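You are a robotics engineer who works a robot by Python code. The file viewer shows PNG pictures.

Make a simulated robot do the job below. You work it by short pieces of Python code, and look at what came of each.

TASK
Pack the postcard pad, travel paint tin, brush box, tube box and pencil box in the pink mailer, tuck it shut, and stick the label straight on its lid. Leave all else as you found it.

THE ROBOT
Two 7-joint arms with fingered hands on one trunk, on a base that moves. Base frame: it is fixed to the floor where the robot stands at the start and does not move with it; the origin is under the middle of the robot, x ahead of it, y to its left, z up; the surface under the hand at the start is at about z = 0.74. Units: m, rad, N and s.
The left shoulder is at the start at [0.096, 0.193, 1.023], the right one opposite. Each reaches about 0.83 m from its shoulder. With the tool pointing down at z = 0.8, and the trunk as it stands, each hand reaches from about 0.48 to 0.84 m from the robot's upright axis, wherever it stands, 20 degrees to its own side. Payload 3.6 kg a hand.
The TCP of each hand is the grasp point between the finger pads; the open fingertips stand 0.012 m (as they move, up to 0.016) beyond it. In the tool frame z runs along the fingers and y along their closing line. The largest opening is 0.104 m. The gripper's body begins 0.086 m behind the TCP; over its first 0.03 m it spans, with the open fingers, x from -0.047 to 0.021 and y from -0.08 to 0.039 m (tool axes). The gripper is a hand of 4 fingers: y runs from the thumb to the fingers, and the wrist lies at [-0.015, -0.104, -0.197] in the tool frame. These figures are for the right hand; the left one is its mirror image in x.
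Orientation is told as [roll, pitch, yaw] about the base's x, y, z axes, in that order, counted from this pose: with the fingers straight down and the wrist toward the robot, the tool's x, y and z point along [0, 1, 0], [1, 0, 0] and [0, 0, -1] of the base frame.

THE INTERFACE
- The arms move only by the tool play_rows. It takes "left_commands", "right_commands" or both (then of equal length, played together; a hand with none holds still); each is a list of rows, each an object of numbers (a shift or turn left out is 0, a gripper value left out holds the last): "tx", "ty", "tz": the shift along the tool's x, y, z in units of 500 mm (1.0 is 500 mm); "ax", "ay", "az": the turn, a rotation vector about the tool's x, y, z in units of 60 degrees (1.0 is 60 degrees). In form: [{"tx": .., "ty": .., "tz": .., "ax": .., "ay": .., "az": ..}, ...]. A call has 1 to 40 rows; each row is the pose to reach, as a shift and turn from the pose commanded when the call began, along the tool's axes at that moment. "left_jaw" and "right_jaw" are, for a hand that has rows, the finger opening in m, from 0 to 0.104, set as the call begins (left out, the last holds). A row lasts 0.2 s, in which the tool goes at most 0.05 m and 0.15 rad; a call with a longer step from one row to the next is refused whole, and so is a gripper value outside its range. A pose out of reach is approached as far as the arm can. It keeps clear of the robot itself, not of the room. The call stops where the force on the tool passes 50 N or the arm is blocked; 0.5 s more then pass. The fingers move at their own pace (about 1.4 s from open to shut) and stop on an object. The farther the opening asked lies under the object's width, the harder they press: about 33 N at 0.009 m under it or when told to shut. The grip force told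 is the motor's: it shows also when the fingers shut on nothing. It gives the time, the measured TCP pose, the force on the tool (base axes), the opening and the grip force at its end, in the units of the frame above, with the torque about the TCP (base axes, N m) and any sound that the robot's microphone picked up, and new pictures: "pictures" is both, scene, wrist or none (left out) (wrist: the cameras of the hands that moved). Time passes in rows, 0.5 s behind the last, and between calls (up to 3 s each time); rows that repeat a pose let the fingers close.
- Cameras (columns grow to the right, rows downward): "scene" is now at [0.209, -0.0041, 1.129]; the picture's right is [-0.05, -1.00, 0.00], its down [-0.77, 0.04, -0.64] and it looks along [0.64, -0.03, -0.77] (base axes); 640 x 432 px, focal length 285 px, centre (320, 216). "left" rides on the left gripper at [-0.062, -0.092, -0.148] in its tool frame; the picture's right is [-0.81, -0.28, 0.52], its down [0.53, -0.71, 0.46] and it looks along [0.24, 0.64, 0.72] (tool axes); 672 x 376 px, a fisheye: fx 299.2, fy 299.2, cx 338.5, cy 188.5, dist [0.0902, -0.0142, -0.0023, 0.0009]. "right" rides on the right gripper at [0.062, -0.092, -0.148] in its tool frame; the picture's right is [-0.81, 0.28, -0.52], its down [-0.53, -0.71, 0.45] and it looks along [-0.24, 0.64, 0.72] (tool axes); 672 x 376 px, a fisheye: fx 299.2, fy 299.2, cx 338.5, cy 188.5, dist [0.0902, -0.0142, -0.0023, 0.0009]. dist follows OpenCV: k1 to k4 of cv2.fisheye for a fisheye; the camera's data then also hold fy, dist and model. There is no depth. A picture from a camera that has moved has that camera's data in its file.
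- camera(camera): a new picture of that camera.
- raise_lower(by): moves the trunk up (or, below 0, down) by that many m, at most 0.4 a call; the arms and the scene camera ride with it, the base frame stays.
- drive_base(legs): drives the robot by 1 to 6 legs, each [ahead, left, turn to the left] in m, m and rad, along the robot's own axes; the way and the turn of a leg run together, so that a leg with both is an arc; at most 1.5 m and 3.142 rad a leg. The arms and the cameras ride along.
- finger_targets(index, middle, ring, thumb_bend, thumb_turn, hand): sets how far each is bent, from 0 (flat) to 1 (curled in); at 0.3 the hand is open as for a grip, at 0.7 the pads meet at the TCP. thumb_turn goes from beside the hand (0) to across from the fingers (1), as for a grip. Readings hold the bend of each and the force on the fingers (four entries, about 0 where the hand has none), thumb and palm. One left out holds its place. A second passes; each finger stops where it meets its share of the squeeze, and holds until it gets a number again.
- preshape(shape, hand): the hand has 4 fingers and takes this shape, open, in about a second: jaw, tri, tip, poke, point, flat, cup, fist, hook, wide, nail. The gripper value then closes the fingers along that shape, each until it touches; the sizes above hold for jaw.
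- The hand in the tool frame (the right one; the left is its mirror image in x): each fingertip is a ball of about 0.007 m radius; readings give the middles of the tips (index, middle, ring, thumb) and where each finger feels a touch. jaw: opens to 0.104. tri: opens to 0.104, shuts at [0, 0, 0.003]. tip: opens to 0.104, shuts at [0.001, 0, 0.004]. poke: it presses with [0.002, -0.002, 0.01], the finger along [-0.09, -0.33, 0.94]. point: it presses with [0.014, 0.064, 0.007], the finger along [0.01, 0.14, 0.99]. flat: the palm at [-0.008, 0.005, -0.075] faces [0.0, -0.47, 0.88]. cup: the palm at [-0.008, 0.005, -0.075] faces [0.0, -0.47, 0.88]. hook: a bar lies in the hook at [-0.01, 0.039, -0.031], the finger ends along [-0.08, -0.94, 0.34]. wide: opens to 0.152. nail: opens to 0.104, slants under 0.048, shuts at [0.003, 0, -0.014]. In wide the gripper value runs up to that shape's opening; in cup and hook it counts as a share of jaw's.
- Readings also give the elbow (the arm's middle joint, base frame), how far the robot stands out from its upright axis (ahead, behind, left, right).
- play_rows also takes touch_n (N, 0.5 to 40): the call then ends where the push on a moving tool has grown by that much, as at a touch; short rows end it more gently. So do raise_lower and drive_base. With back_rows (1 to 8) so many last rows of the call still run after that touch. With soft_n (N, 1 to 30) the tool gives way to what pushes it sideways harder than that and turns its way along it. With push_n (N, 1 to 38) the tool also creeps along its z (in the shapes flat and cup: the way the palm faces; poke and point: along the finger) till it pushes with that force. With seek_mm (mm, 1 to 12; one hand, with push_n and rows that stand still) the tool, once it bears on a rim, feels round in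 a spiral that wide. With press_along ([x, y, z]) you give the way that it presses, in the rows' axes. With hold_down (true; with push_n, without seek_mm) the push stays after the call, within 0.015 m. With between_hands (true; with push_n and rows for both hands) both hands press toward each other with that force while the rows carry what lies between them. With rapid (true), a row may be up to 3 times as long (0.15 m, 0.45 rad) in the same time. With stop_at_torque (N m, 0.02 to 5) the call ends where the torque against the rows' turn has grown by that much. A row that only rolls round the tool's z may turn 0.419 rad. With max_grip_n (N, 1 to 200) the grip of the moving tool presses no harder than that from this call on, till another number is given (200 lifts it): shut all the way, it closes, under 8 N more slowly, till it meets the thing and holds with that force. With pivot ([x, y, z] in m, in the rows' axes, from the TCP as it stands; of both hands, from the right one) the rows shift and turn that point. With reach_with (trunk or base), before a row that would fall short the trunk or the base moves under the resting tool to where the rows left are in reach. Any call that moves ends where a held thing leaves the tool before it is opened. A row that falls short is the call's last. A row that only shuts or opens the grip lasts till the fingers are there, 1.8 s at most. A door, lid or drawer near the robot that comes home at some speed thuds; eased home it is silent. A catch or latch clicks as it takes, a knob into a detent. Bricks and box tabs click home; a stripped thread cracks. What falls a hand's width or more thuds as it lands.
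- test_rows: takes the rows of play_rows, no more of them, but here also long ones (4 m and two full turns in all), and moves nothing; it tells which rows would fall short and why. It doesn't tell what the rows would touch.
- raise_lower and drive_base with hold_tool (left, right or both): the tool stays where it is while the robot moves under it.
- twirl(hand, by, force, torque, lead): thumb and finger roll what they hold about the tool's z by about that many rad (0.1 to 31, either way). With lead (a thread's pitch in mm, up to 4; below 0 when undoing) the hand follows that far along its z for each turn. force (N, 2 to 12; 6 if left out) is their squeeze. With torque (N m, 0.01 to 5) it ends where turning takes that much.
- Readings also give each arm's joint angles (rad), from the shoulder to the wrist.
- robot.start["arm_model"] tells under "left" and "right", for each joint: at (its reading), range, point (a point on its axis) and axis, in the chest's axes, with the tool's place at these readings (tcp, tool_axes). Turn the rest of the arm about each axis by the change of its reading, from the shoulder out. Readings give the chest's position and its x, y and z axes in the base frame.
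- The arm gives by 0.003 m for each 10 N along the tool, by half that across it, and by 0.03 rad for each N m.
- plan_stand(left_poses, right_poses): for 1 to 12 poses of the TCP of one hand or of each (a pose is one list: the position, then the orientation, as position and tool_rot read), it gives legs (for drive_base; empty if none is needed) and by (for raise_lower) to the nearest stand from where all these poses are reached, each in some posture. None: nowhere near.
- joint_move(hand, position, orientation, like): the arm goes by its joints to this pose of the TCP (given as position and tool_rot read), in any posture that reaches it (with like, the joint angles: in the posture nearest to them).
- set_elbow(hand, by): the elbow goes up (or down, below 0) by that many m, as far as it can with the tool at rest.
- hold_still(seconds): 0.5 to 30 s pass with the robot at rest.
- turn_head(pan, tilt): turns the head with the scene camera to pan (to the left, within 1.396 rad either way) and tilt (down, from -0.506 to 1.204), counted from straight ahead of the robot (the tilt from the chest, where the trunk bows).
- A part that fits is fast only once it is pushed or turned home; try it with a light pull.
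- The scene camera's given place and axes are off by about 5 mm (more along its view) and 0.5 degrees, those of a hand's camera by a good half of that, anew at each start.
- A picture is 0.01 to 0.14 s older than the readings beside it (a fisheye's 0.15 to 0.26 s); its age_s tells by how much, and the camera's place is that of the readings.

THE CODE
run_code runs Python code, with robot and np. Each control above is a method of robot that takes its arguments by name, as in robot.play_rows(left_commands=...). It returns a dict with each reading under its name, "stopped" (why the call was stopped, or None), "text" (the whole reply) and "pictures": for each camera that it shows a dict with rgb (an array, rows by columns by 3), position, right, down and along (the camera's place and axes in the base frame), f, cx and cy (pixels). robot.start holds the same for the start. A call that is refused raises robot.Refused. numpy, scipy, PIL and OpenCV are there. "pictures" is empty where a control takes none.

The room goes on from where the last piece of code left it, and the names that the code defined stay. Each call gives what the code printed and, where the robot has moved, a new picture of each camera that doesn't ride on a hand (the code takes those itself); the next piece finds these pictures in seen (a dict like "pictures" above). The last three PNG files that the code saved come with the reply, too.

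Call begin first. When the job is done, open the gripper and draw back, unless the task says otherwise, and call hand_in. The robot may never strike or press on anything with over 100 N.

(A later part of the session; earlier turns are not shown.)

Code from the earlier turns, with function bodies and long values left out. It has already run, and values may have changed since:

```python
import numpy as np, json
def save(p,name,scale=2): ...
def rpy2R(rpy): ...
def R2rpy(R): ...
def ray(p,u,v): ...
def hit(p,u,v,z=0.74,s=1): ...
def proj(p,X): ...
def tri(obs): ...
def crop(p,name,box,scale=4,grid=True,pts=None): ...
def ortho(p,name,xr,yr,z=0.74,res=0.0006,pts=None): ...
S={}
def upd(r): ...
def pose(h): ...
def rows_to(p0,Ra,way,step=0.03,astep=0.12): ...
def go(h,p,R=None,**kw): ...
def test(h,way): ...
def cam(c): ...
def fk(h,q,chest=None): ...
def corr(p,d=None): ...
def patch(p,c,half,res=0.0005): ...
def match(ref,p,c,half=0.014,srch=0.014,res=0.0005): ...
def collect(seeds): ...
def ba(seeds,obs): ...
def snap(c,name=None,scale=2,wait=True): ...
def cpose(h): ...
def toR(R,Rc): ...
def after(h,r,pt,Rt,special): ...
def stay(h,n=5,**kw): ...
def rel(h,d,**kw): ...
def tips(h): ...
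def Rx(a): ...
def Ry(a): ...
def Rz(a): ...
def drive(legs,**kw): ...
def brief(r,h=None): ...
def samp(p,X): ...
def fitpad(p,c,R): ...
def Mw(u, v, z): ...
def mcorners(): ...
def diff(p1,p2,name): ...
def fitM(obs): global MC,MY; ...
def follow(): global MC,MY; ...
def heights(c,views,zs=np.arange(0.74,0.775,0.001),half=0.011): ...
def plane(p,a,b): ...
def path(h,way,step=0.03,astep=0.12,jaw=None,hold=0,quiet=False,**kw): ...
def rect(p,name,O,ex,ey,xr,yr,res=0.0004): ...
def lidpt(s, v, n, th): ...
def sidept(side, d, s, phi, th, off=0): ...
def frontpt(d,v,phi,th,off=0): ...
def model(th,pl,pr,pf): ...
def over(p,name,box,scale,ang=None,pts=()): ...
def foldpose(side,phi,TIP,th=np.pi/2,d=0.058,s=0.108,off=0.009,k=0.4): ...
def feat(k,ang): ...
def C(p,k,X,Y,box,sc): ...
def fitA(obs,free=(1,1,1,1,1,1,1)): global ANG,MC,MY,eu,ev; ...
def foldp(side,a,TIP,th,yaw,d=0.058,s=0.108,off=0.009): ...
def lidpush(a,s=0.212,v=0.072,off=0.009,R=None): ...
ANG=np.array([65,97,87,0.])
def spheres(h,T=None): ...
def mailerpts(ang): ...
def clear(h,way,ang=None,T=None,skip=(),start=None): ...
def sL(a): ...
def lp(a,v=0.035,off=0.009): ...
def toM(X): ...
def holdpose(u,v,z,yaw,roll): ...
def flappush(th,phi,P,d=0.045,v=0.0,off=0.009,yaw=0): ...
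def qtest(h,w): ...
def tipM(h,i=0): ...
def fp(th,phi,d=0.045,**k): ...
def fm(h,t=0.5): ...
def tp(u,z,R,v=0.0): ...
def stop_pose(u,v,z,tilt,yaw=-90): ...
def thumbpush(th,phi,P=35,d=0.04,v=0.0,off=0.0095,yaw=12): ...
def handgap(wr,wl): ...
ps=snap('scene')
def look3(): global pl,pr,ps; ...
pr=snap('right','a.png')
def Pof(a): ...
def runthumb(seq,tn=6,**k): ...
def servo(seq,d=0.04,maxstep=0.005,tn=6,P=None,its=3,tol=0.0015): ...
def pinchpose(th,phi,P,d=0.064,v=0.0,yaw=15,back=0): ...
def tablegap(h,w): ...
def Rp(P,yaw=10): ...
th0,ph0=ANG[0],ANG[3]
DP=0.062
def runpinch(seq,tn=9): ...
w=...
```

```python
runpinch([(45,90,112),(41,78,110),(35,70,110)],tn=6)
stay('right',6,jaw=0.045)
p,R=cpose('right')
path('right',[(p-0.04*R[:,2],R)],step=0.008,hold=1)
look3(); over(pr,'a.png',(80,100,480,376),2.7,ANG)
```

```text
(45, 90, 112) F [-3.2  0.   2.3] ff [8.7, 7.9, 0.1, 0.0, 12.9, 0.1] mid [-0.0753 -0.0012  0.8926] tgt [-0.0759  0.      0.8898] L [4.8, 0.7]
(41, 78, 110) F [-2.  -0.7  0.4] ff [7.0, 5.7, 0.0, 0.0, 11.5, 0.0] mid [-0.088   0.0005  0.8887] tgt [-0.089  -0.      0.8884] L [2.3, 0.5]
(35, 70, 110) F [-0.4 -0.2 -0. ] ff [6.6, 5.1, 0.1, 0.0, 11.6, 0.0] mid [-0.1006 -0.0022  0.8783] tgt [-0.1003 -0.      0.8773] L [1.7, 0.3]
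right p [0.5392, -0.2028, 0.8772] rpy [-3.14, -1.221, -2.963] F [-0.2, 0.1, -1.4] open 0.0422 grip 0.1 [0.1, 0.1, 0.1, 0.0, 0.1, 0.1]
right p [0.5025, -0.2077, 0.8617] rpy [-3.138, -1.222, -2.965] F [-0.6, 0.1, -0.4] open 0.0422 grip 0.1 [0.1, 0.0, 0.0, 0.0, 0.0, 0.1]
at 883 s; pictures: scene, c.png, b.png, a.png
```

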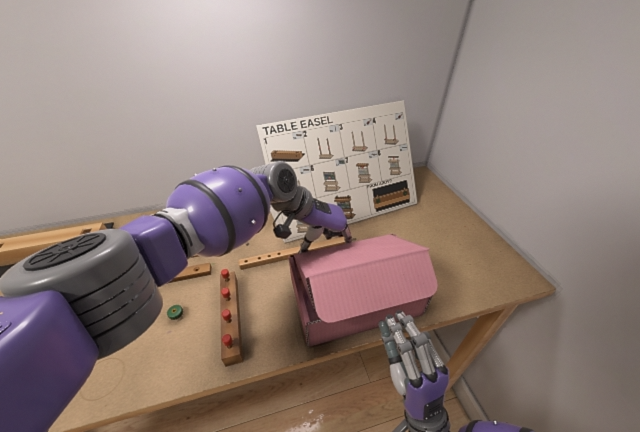

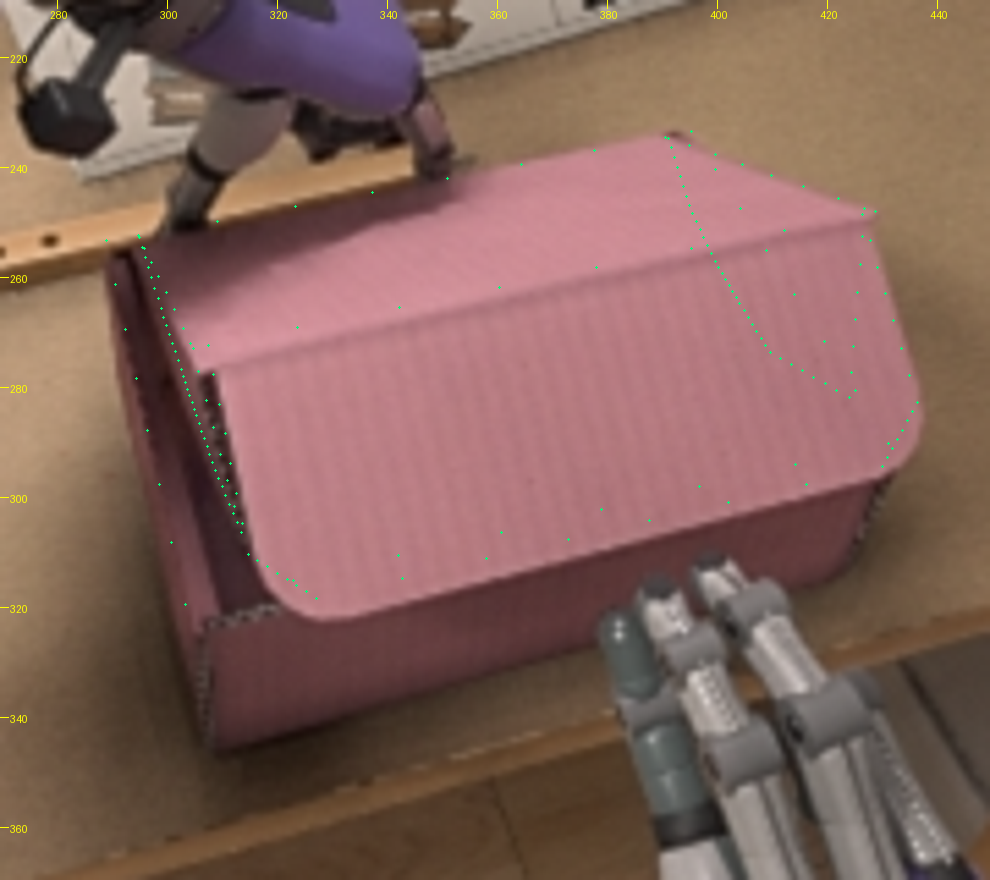

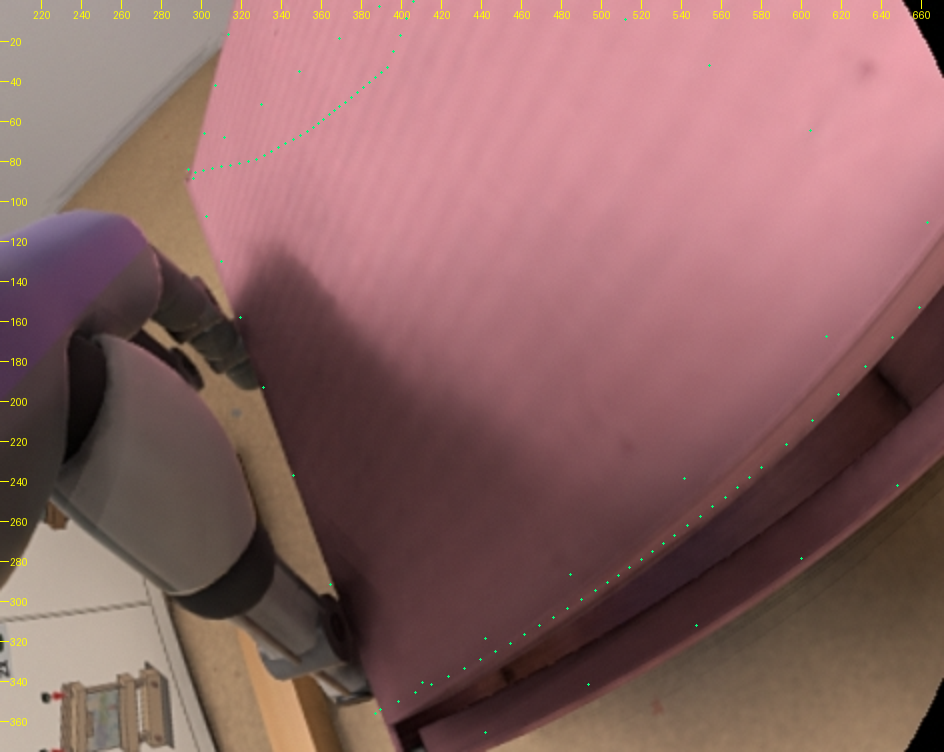

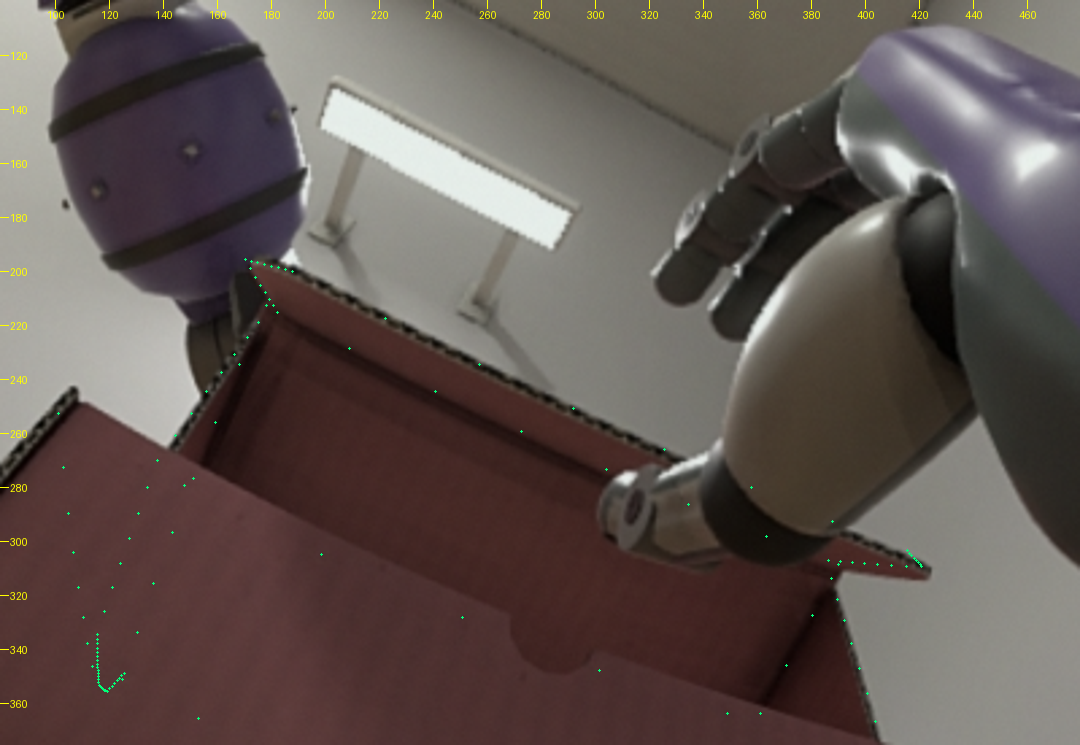

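```python
bs=(270,210); br=(80,100)
obs=[C(ps,'BLt',106,252,bs,5.5),C(ps,'FLt',196,625,bs,5.5),C(ps,'FLb',212,755,bs,5.5),C(ps,'Llid',196,371,bs,5.5),C(ps,'Rlid',878,217,bs,5.5),C(ps,'Lfr',280,600,bs,5.5),C(ps,'Rfr',917,448,bs,5.5),
C(pr,'FLt',76,387,br,2.7),C(pr,'Lfr',255,262,br,2.7),C(pr,'Rfr',931,573,br,2.7),C(pr,'Llid',266,312,br,2.7),C(pr,'Rlid',835,590,br,2.7)]
fitA(obs,free=(1,1,1,1,0,0,1))
print('left tips',tipM('left',0),tipM('left',3))
r=robot.preshape(shape='poke',hand='right'); upd(r); upd(robot.hold_still(seconds=1.0))
PKR=np.array(S['right_fingertips'][0]); print(S['right_fingertips'])
def fq(th,phi,d=0.04,off=0.0098,P=None): return flappush(th,phi,float(np.clip(phi-th+15,60,82)) if P is None else P,d=d,yaw=8,off=off)
th0,ph0=ANG[0],ANG[3]
w=[fq(th0,ph0,off=0.03,d=0.06,P=90),fq(th0,ph0,off=0.025,P=68),fq(th0,ph0,off=0.012)]
clear('right',w)
sq=[(31,76),(29,84),(30,92),(33,100),(34,108),(34,113),(28,108),(22,103)]
print(qtest('right',w+[fq(*a) for a in sq]))
for a in sq:
    x=fq(*a); print(a,tablegap('right',x),end=' '); clear('right',[x],ang=[a[0],97,88,a[1]],skip=('tip0','f0'),start=x)
```

```text
mailer [ 0.6421 -0.1954] 4.7 lid,L,R,F [33.3 97.2 88.  69.6] res [-1.4  0.  -0.2 -1.4 -1.4 -3.1  1.1  0.7 -1.  -0.3  1.7  2.1 -1.  -1.  -4.1  6.7  2.  -1.9  0.8  3.7  0.1 -4.8  1.3 -5.4]
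left tips [ 0.0888 -0.0188  0.8075] [0.092  0.0914 0.809 ]
[[0.0029, 0.0021, 0.0036], [-0.0085, -0.0045, -0.0476], [-0.0253, -0.007, -0.0551], [0.0065, -0.0034, -0.041]]
clearance right [(0.0124, 'tip0', 'front', 0.25), (0.0155, 'tip0', 'front', 1.0), (0.0025, 'tip0', 'front', 1.0)]
ok
(31, 76) (0.135, 'tip0') clearance right [(0.0421, 'tip3', 'front', 1.0)]
(29, 84) (0.123, 'thumb') clearance right [(0.0421, 'tip3', 'front', 1.0)]
(30, 92) (0.112, 'thumb') clearance right [(0.0421, 'tip3', 'front', 1.0)]
(33, 100) (0.107, 'flange') clearance right [(0.0421, 'tip3', 'front', 1.0)]
(34, 108) (0.103, 'flange') clearance right [(0.0438, 'f2', 'front', 1.0)]
(34, 113) (0.099, 'flange') clearance right [(0.0407, 'f2', 'front', 0.0)]
(28, 108) (0.091, 'thumb') clearance right [(0.0401, 'f2', 'front', 0.0)]
(22, 103) (0.079, 'thumb') clearance right [(0.0395, 'f2', 'lid', 1.0)]
at 888 s; pictures: scene
```

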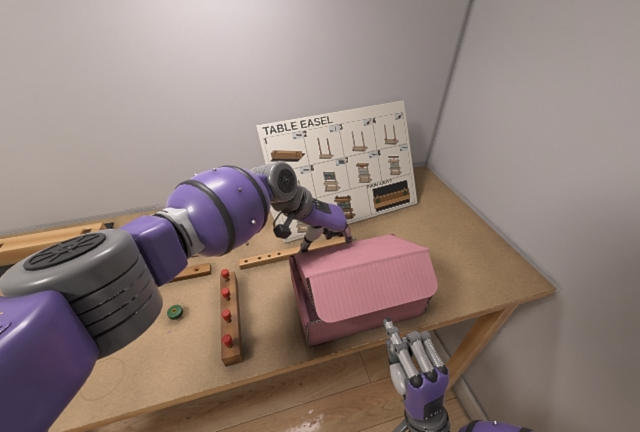

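```python
path('right',w,step=0.01,hold=1)
def runq(seq,tn=6,**k):
    for a in seq:
        r=path('right',[fq(*a,**k)],step=0.004,hold=1,touch_n=tn,quiet=True)
        F=fm('right'); ps_=np.radians(a[1]-a[0]); Fn=-F[0]*np.sin(ps_)+F[2]*np.cos(ps_); Ft=-(F[0]*np.cos(ps_)+F[2]*np.sin(ps_))
        tc=S['right_touch'][0] if S.get('right_touch') else None
        print(a,'F',F,'Fn %.1f Ft %.1f'%(Fn,Ft),'tip',tipM('right',0),'cmd',toM(frontpt(k.get('d',0.04),0,np.radians(a[1]),np.radians(a[0]),0.0098)),'ff',S['right_finger forces'],'L',S['left_finger forces'][0:5:4])
        if r['stopped'] or r['short']: break
    ANG[0]=a[0]; ANG[3]=a[1]
runq([(31,76),(29,84),(30,92),(33,100)])
look3(); over(pr,'a.png',(80,60,480,376),2.7,ANG)
```

```text
right p [0.5476, -0.2048, 0.8944] rpy [-0.003, -1.043, 0.223] F [0.5, 0.6, -0.8] open 0.0002 grip 0.1 [0.1, 0.0, 0.0, 0.1, 0.0, 0.1]
(31, 76) F [ 0.1 -0.1  0.4] Fn 0.2 Ft -0.4 tip [-0.0923 -0.0023  0.8822] cmd [-0.0906  0.      0.8825] ff [0.4, 0.1, 0.0, 0.1, 0.1, 0.0] L [0.9, 0.1]
(29, 84) F [-0.7 -0.1 -0. ] Fn 0.6 Ft 0.4 tip [-0.0891 -0.0006  0.8718] cmd [-0.089 -0.     0.872] ff [1.3, 0.1, 0.0, 0.0, 0.0, 0.1] L [1.2, 0.1]
(30, 92) F [-2.2 -0.   0.7] Fn 2.3 Ft 0.4 tip [-0.0853 -0.0008  0.8699] cmd [-0.0842  0.      0.8708] ff [2.1, 0.0, 0.0, 0.0, 0.0, 0.1] L [2.2, 0.1]
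(33, 100) F [-3.5  0.9  0.9] Fn 3.6 Ft 0.5 tip [-0.0799 -0.0015  0.875 ] cmd [-0.0771  0.      0.8754] ff [3.1, 0.0, 0.0, 0.0, 0.0, 0.0] L [2.5, 0.0]
at 901 s; pictures: scene, c.png, b.png, a.png
```

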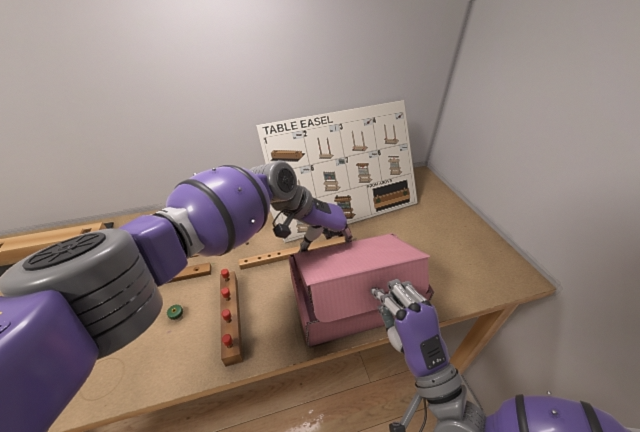

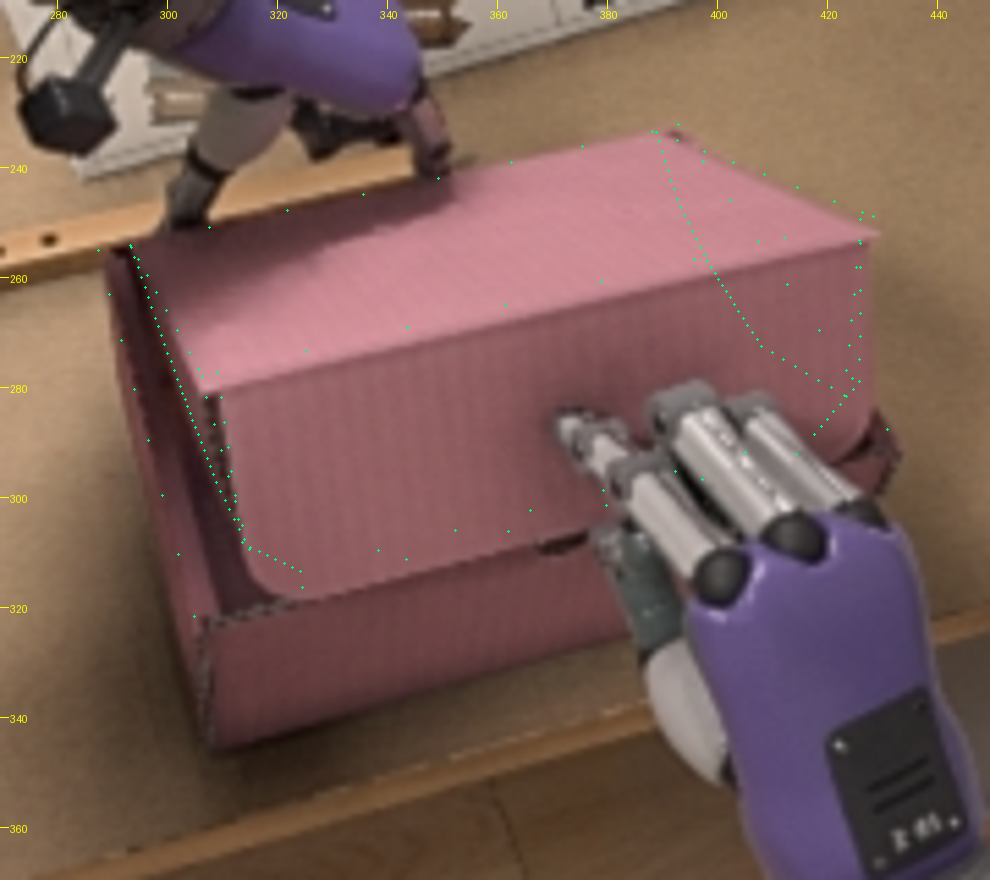

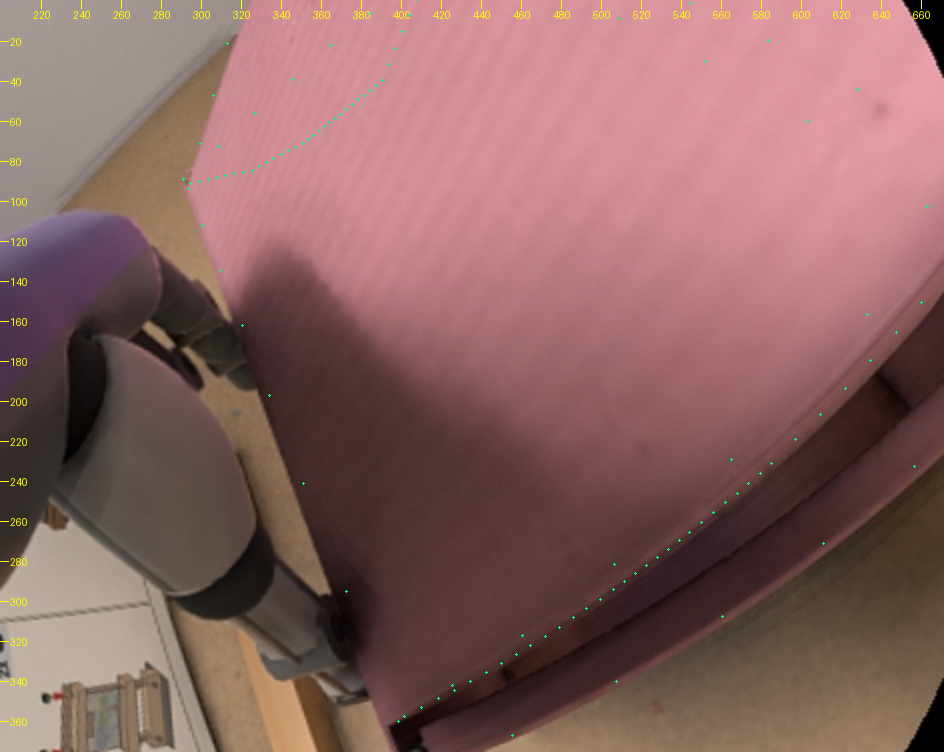

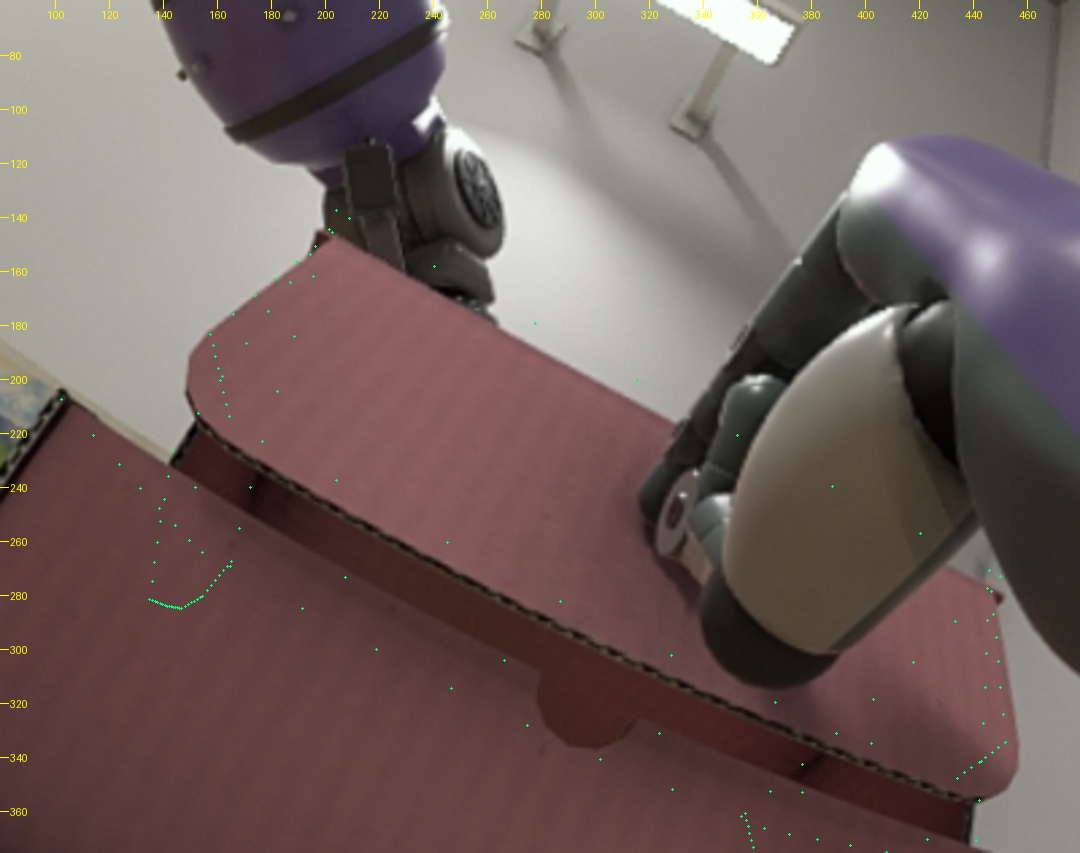

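```python
runq([(33,107),(33,113)])
look3(); over(pr,'a.png',(80,60,480,376),2.7,None); crop(ps,'c.png',(290,230,450,360),6.5)
```

```text
(33, 107) F [-4.9 -0.4  2.4] Fn 5.4 Ft -1.0 tip [-0.08    0.0025  0.8646] cmd [-0.0729 -0.      0.8727] ff [5.4, 0.1, 0.0, 0.0, 0.0, 0.1] L [3.8, 0.1]
right p [0.5652, -0.2052, 0.8709] rpy [-0.016, -1.426, 0.24] F [-2.6, -1.8, 0.7] open 0.0002 grip 0.0 [3.6, 0.0, 0.1, 0.1, 0.0, 0.0]
   >> ["stopped in row 3 (right hand): the force on the tool changed by as much as was asked; the commanded pose now lies on the row's line, as far along as the tool got"]
(33, 113) F [-3.5  1.1  1.2] Fn 3.7 Ft -0.6 tip [-0.0795  0.0005  0.8633] cmd [-0.0691 -0.      0.8707] ff [3.9, 0.0, 0.1, 0.0, 0.0, 0.1] L [3.4, 0.3]
at 907 s; pictures: scene, b.png, a.png, c.png
```

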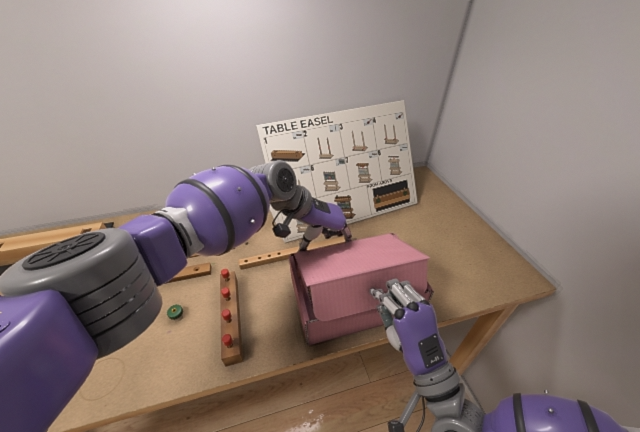

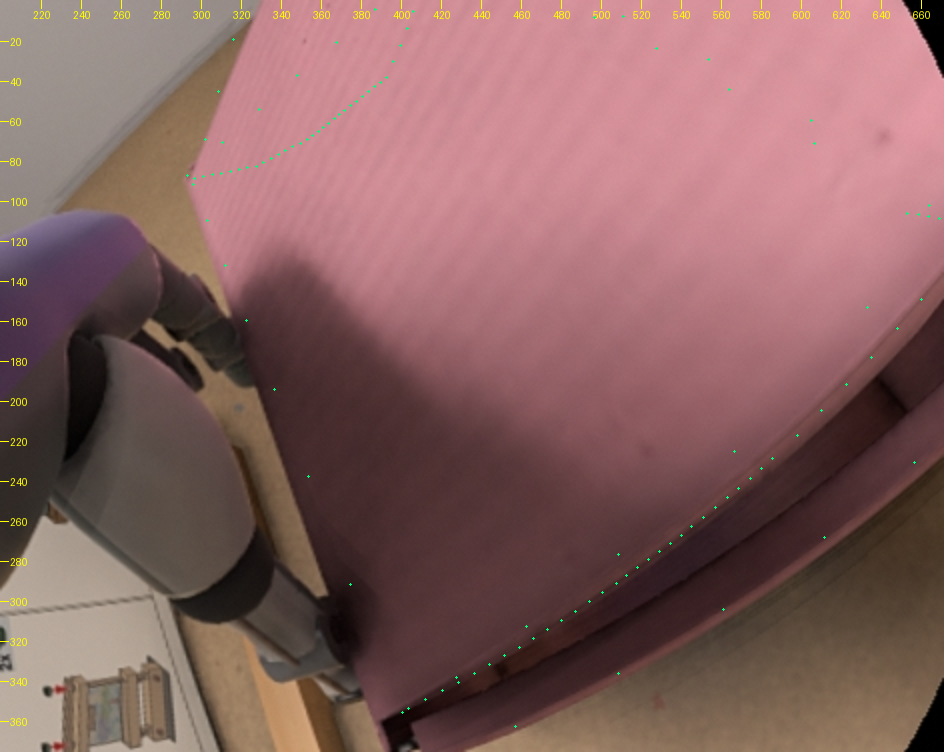

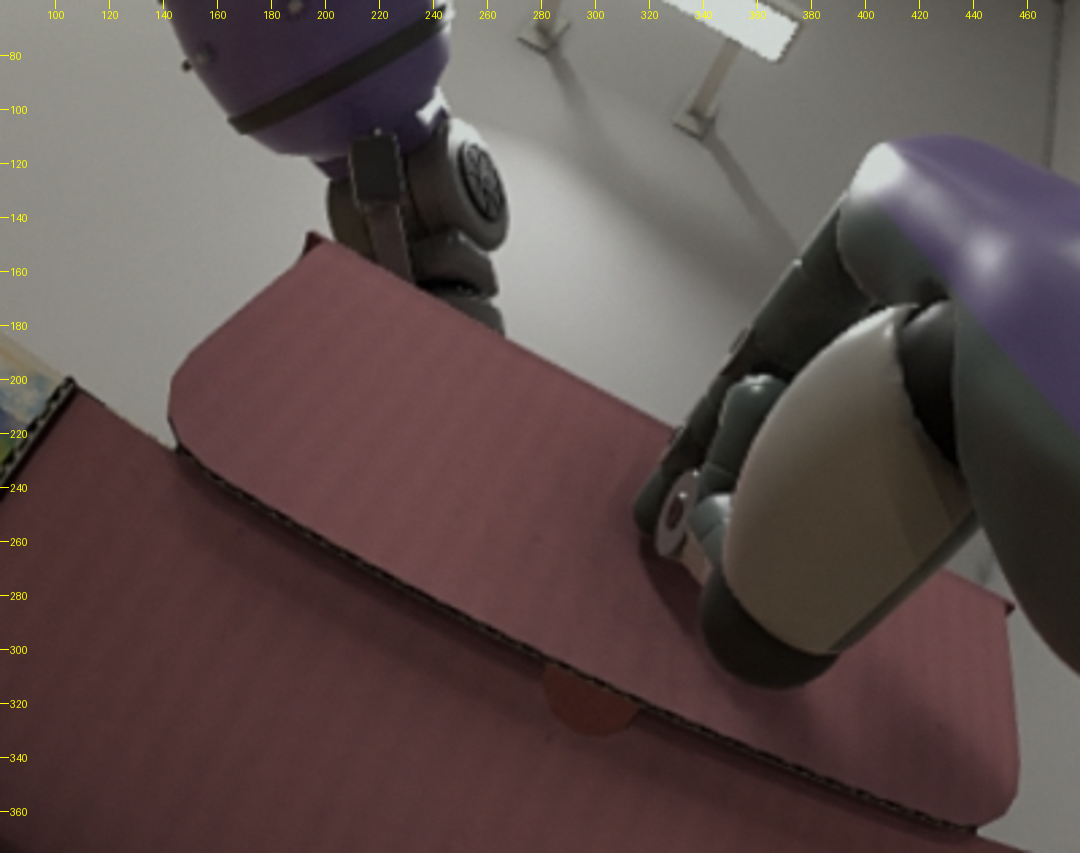

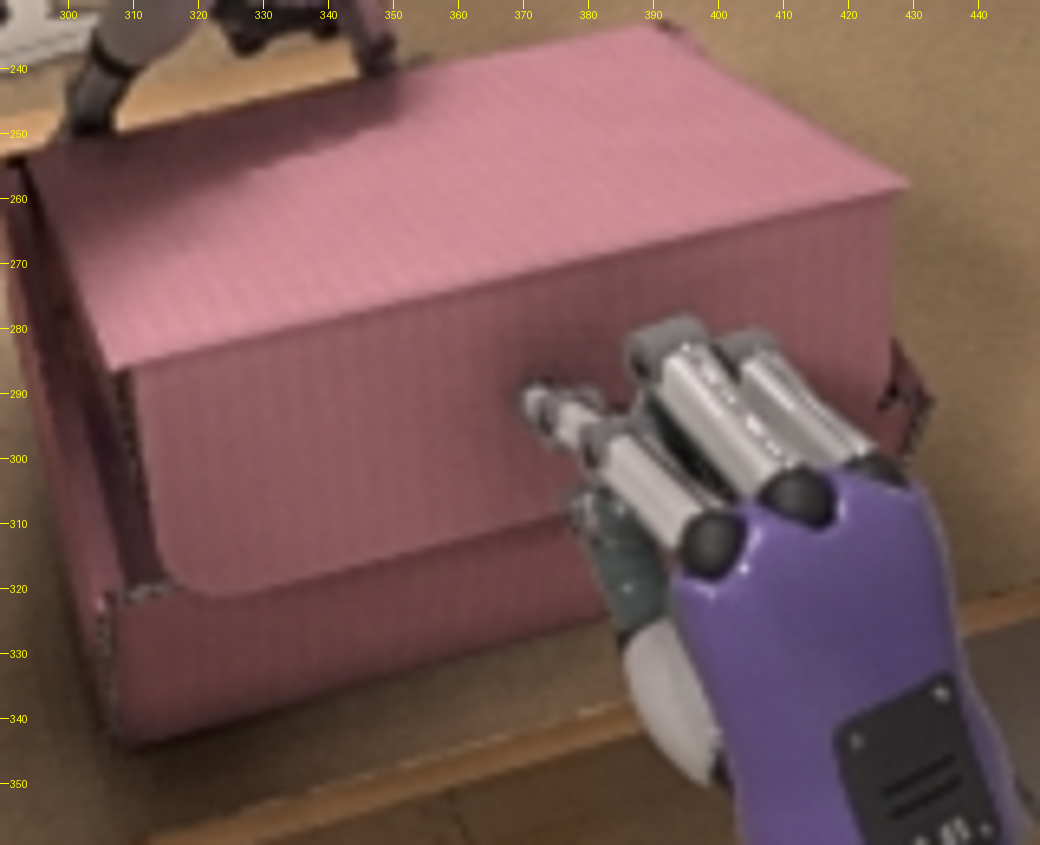

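```python
print(S['right_fingertips'][0],S['right_bend'])
def servoq(seq,P=72,maxstep=0.006,tn=6,its=4,tol=0.0012):
    R=Rp(P,8)
    for u,z in seq:
        tgt=Mw(u,0,z)
        for it in range(its):
            p,Rm=pose('right'); T=np.array(S['right_fingertips'][0]); e=tgt-(p+Rm@T)
            if it and np.linalg.norm(e)<tol: break
            n=np.linalg.norm(e); e=e*min(1,maxstep/n)
            pc,Rc=cpose('right')
            r=path('right',[(pc+Rc@T+e-R@T,R)],step=0.004,hold=1,touch_n=tn,quiet=True)
            if r['stopped']: return
        print((u,z),'F',fm('right'),'tip',tipM('right',0),'T',S['right_fingertips'][0],'ff',S['right_finger forces'],'L',S['left_finger forces'][0:5:4])
servoq([(-0.081,0.869),(-0.079,0.877),(-0.074,0.877)])
look3(); over(pr,'a.png',(80,60,480,376),2.7,None); crop(ps,'c.png',(290,230,450,360),6.5)
```

```text
[0.0041, -0.0069, -0.0001] [0.74, 0.93, 0.95, 1.0, 1.0]
(-0.081, 0.869) F [-2.8  1.2  1.1] tip [-0.0804 -0.0003  0.8692] T [0.0037, -0.0073, -0.0002] ff [3.5, 0.0, 0.0, 0.0, 0.0, 0.0] L [2.9, 0.1]
(-0.079, 0.877) F [-2.1  0.1  1. ] tip [-0.0797  0.0002  0.8754] T [0.0038, -0.0084, 0.0] ff [2.4, 0.0, 0.0, 0.0, 0.0, 0.0] L [2.7, 0.1]
(-0.074, 0.877) F [-3.2  0.5  1.3] tip [-0.0745 -0.0003  0.8762] T [0.0016, 0.0019, 0.0032] ff [3.3, 0.1, 0.1, 0.1, 0.1, 0.0] L [3.1, 0.1]
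at 920 s; pictures: scene, b.png, a.png, c.png
```

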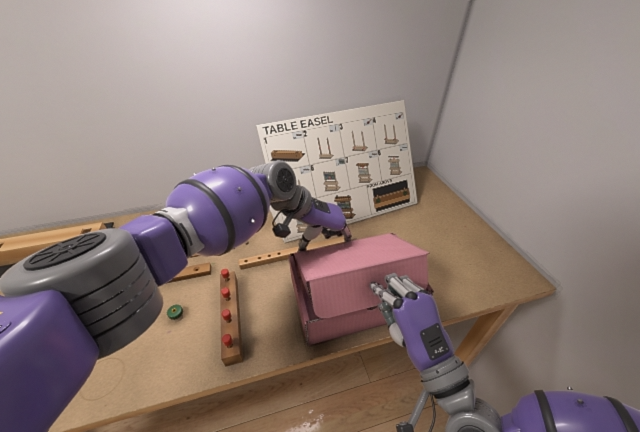

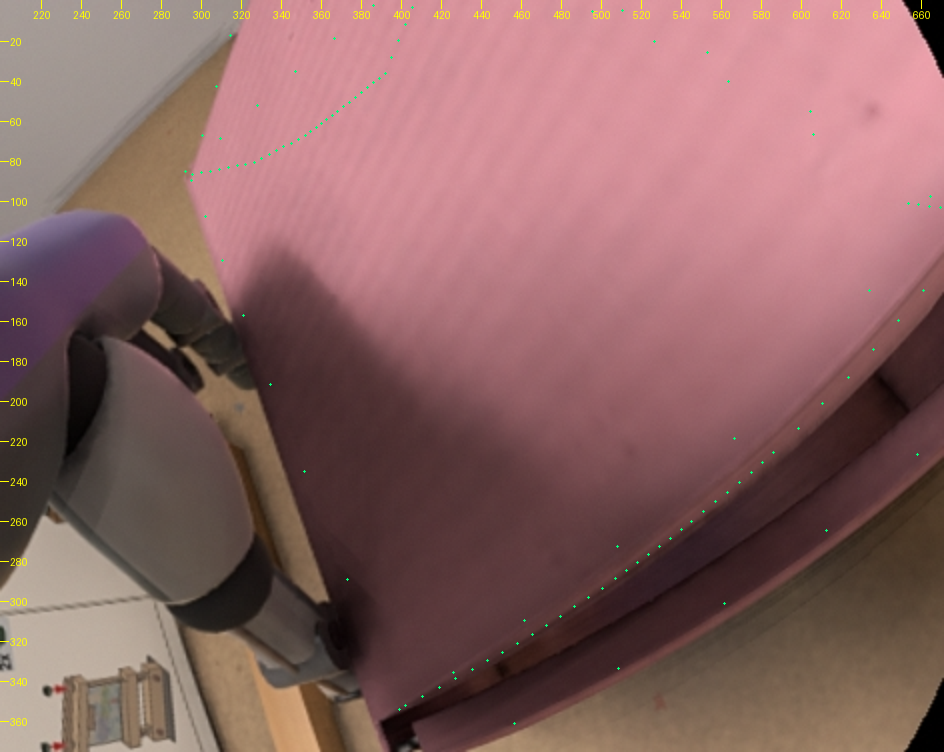

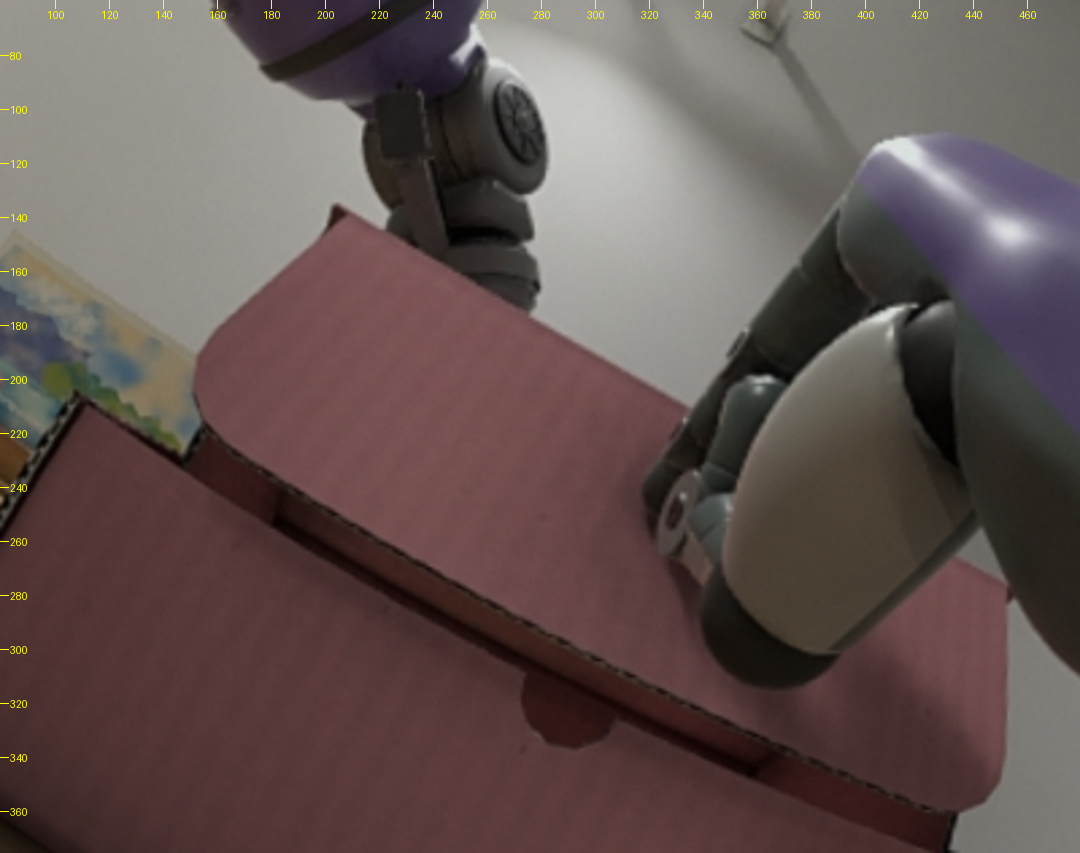

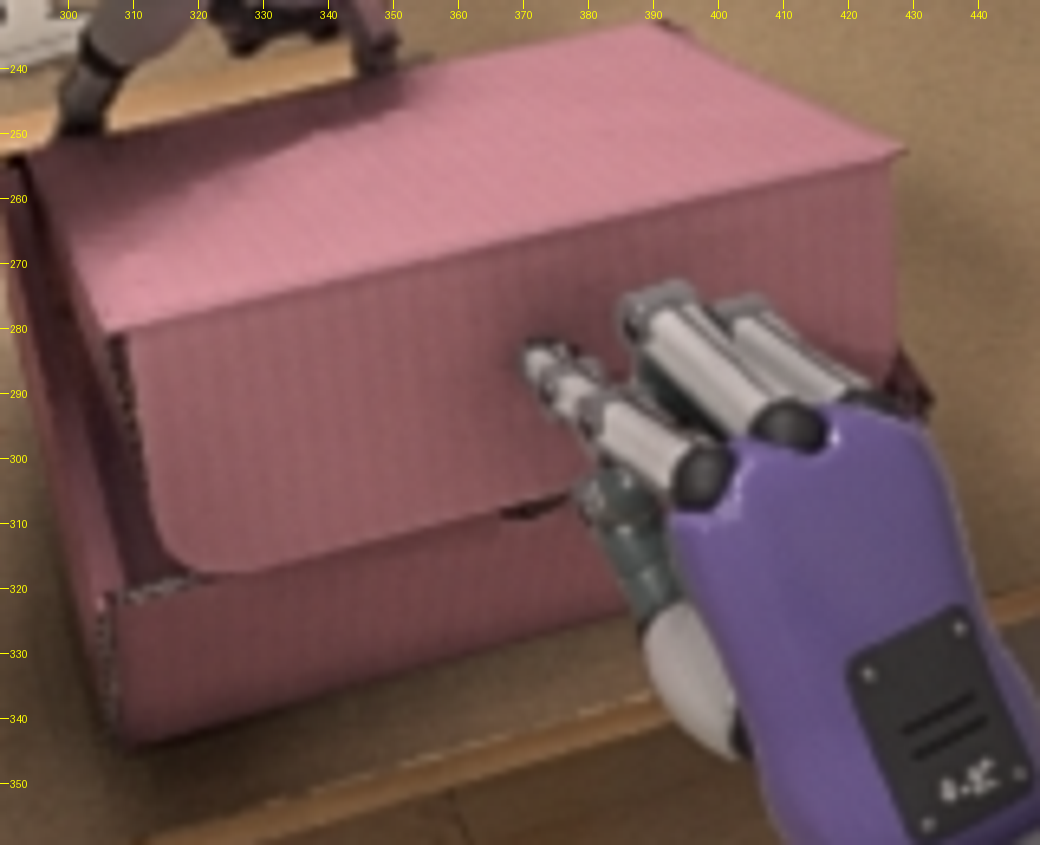

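```python
servoq([(-0.070,0.877),(-0.066,0.877)])
look3(); over(pr,'a.png',(80,60,480,376),2.7,None); crop(ps,'c.png',(290,230,450,360),6.5)
```

```text
(-0.07, 0.877) F [-4.  -1.   1.6] tip [-0.0684  0.0002  0.8778] T [0.0019, 0.0042, 0.0041] ff [4.8, 0.0, 0.1, 0.1, 0.0, 0.0] L [3.5, 0.4]
(-0.066, 0.877) F [-5.  -0.9  1.9] tip [-0.066   0.0003  0.8769] T [0.0019, 0.0042, 0.0041] ff [5.3, 0.1, 0.0, 0.1, 0.0, 0.1] L [3.2, 0.6]
at 927 s; pictures: scene, b.png, a.png, c.png
```

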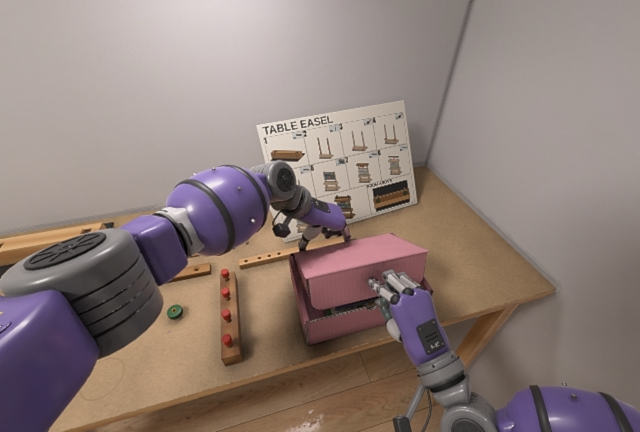

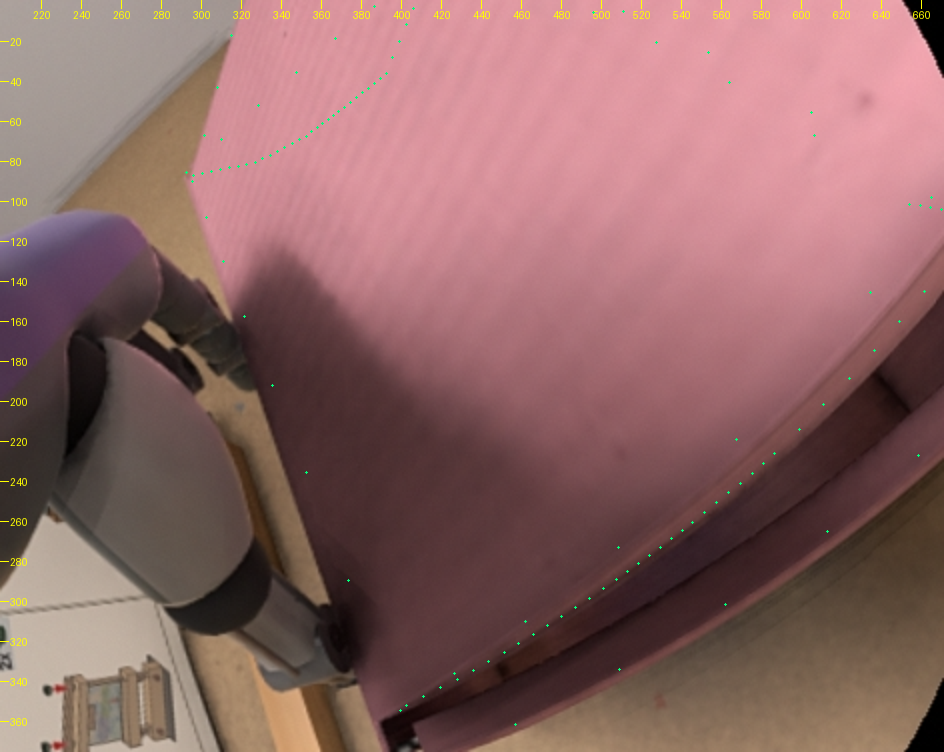

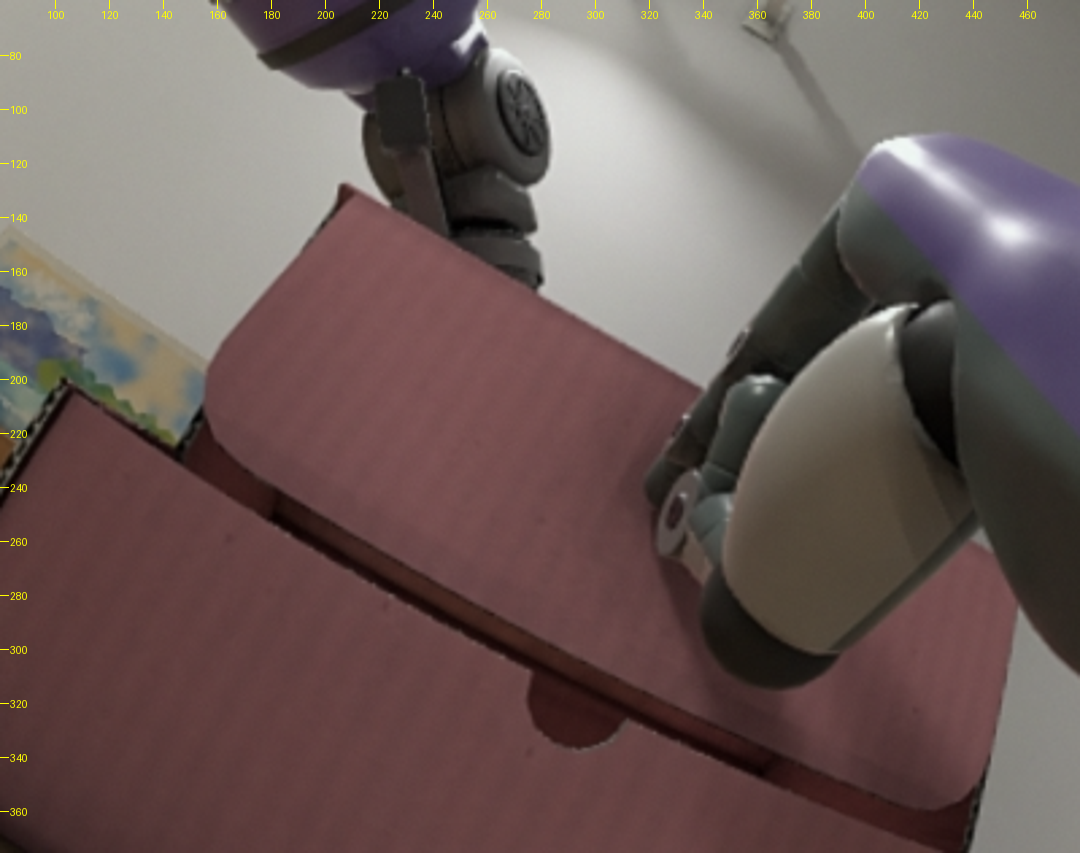

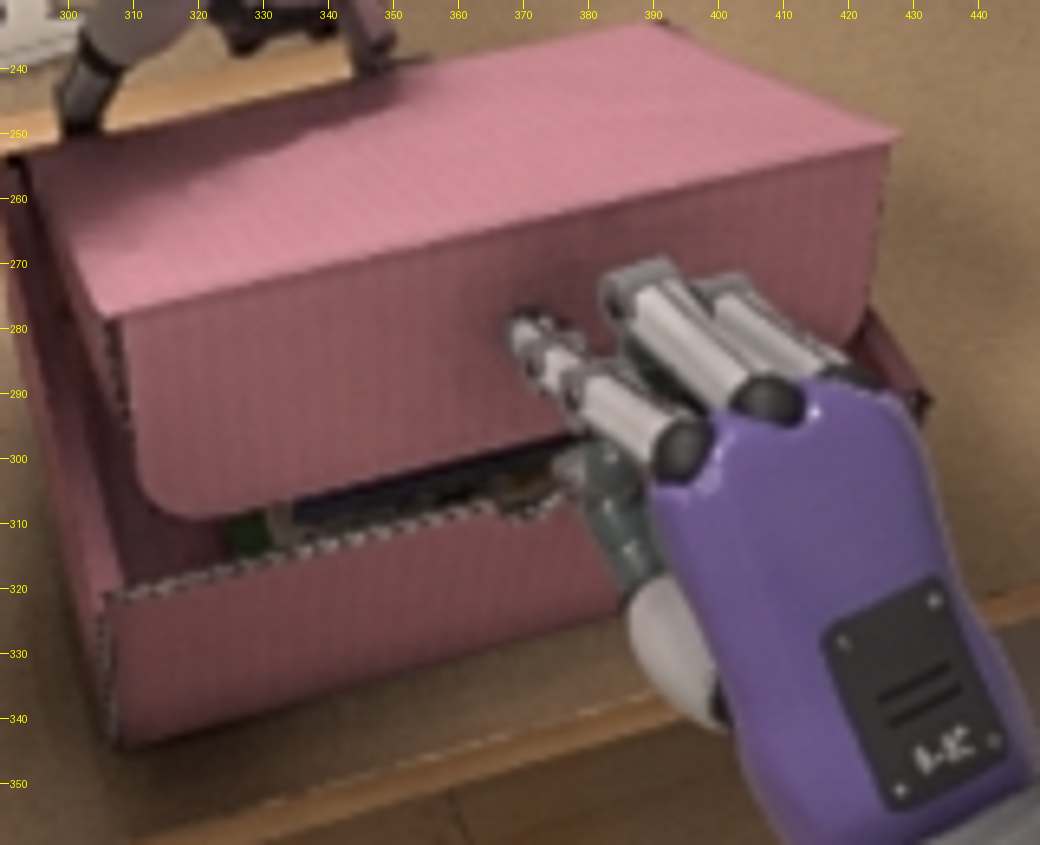

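```python
servoq([(-0.0695,0.866),(-0.073,0.856)],maxstep=0.012,its=2,tol=0.002)
pr=snap('right'); over(pr,'b.png',(80,60,480,376),2.7,None)
servoq([(-0.077,0.846),(-0.080,0.839)],maxstep=0.012,its=2,tol=0.002)
ps=snap('scene'); pr=snap('right'); over(pr,'a.png',(80,60,480,376),2.7,None); crop(ps,'c.png',(290,230,450,360),6.5)
```

```text
(-0.0695, 0.866) F [-4.  -0.   1.4] tip [-0.0686  0.0001  0.8663] T [0.0019, 0.0042, 0.0041] ff [4.1, 0.0, 0.0, 0.0, 0.1, 0.0] L [3.6, 1.6]
(-0.073, 0.856) F [-3.2 -0.2  0.8] tip [-0.0728  0.0008  0.8554] T [0.0019, 0.0042, 0.0041] ff [3.3, 0.0, 0.1, 0.0, 0.0, 0.0] L [3.4, 1.5]
(-0.077, 0.846) F [-2.4  0.3  1. ] tip [-0.0766  0.0002  0.846 ] T [0.0019, 0.0042, 0.0041] ff [2.7, 0.0, 0.0, 0.0, 0.0, 0.0] L [3.0, 1.0]
(-0.08, 0.839) F [-1.8  0.5  0.8] tip [-0.0795 -0.0017  0.8393] T [0.0019, 0.0042, 0.0041] ff [2.3, 0.0, 0.0, 0.1, 0.0, 0.0] L [2.6, 1.0]
at 938 s; pictures: scene, b.png, a.png, c.png
```

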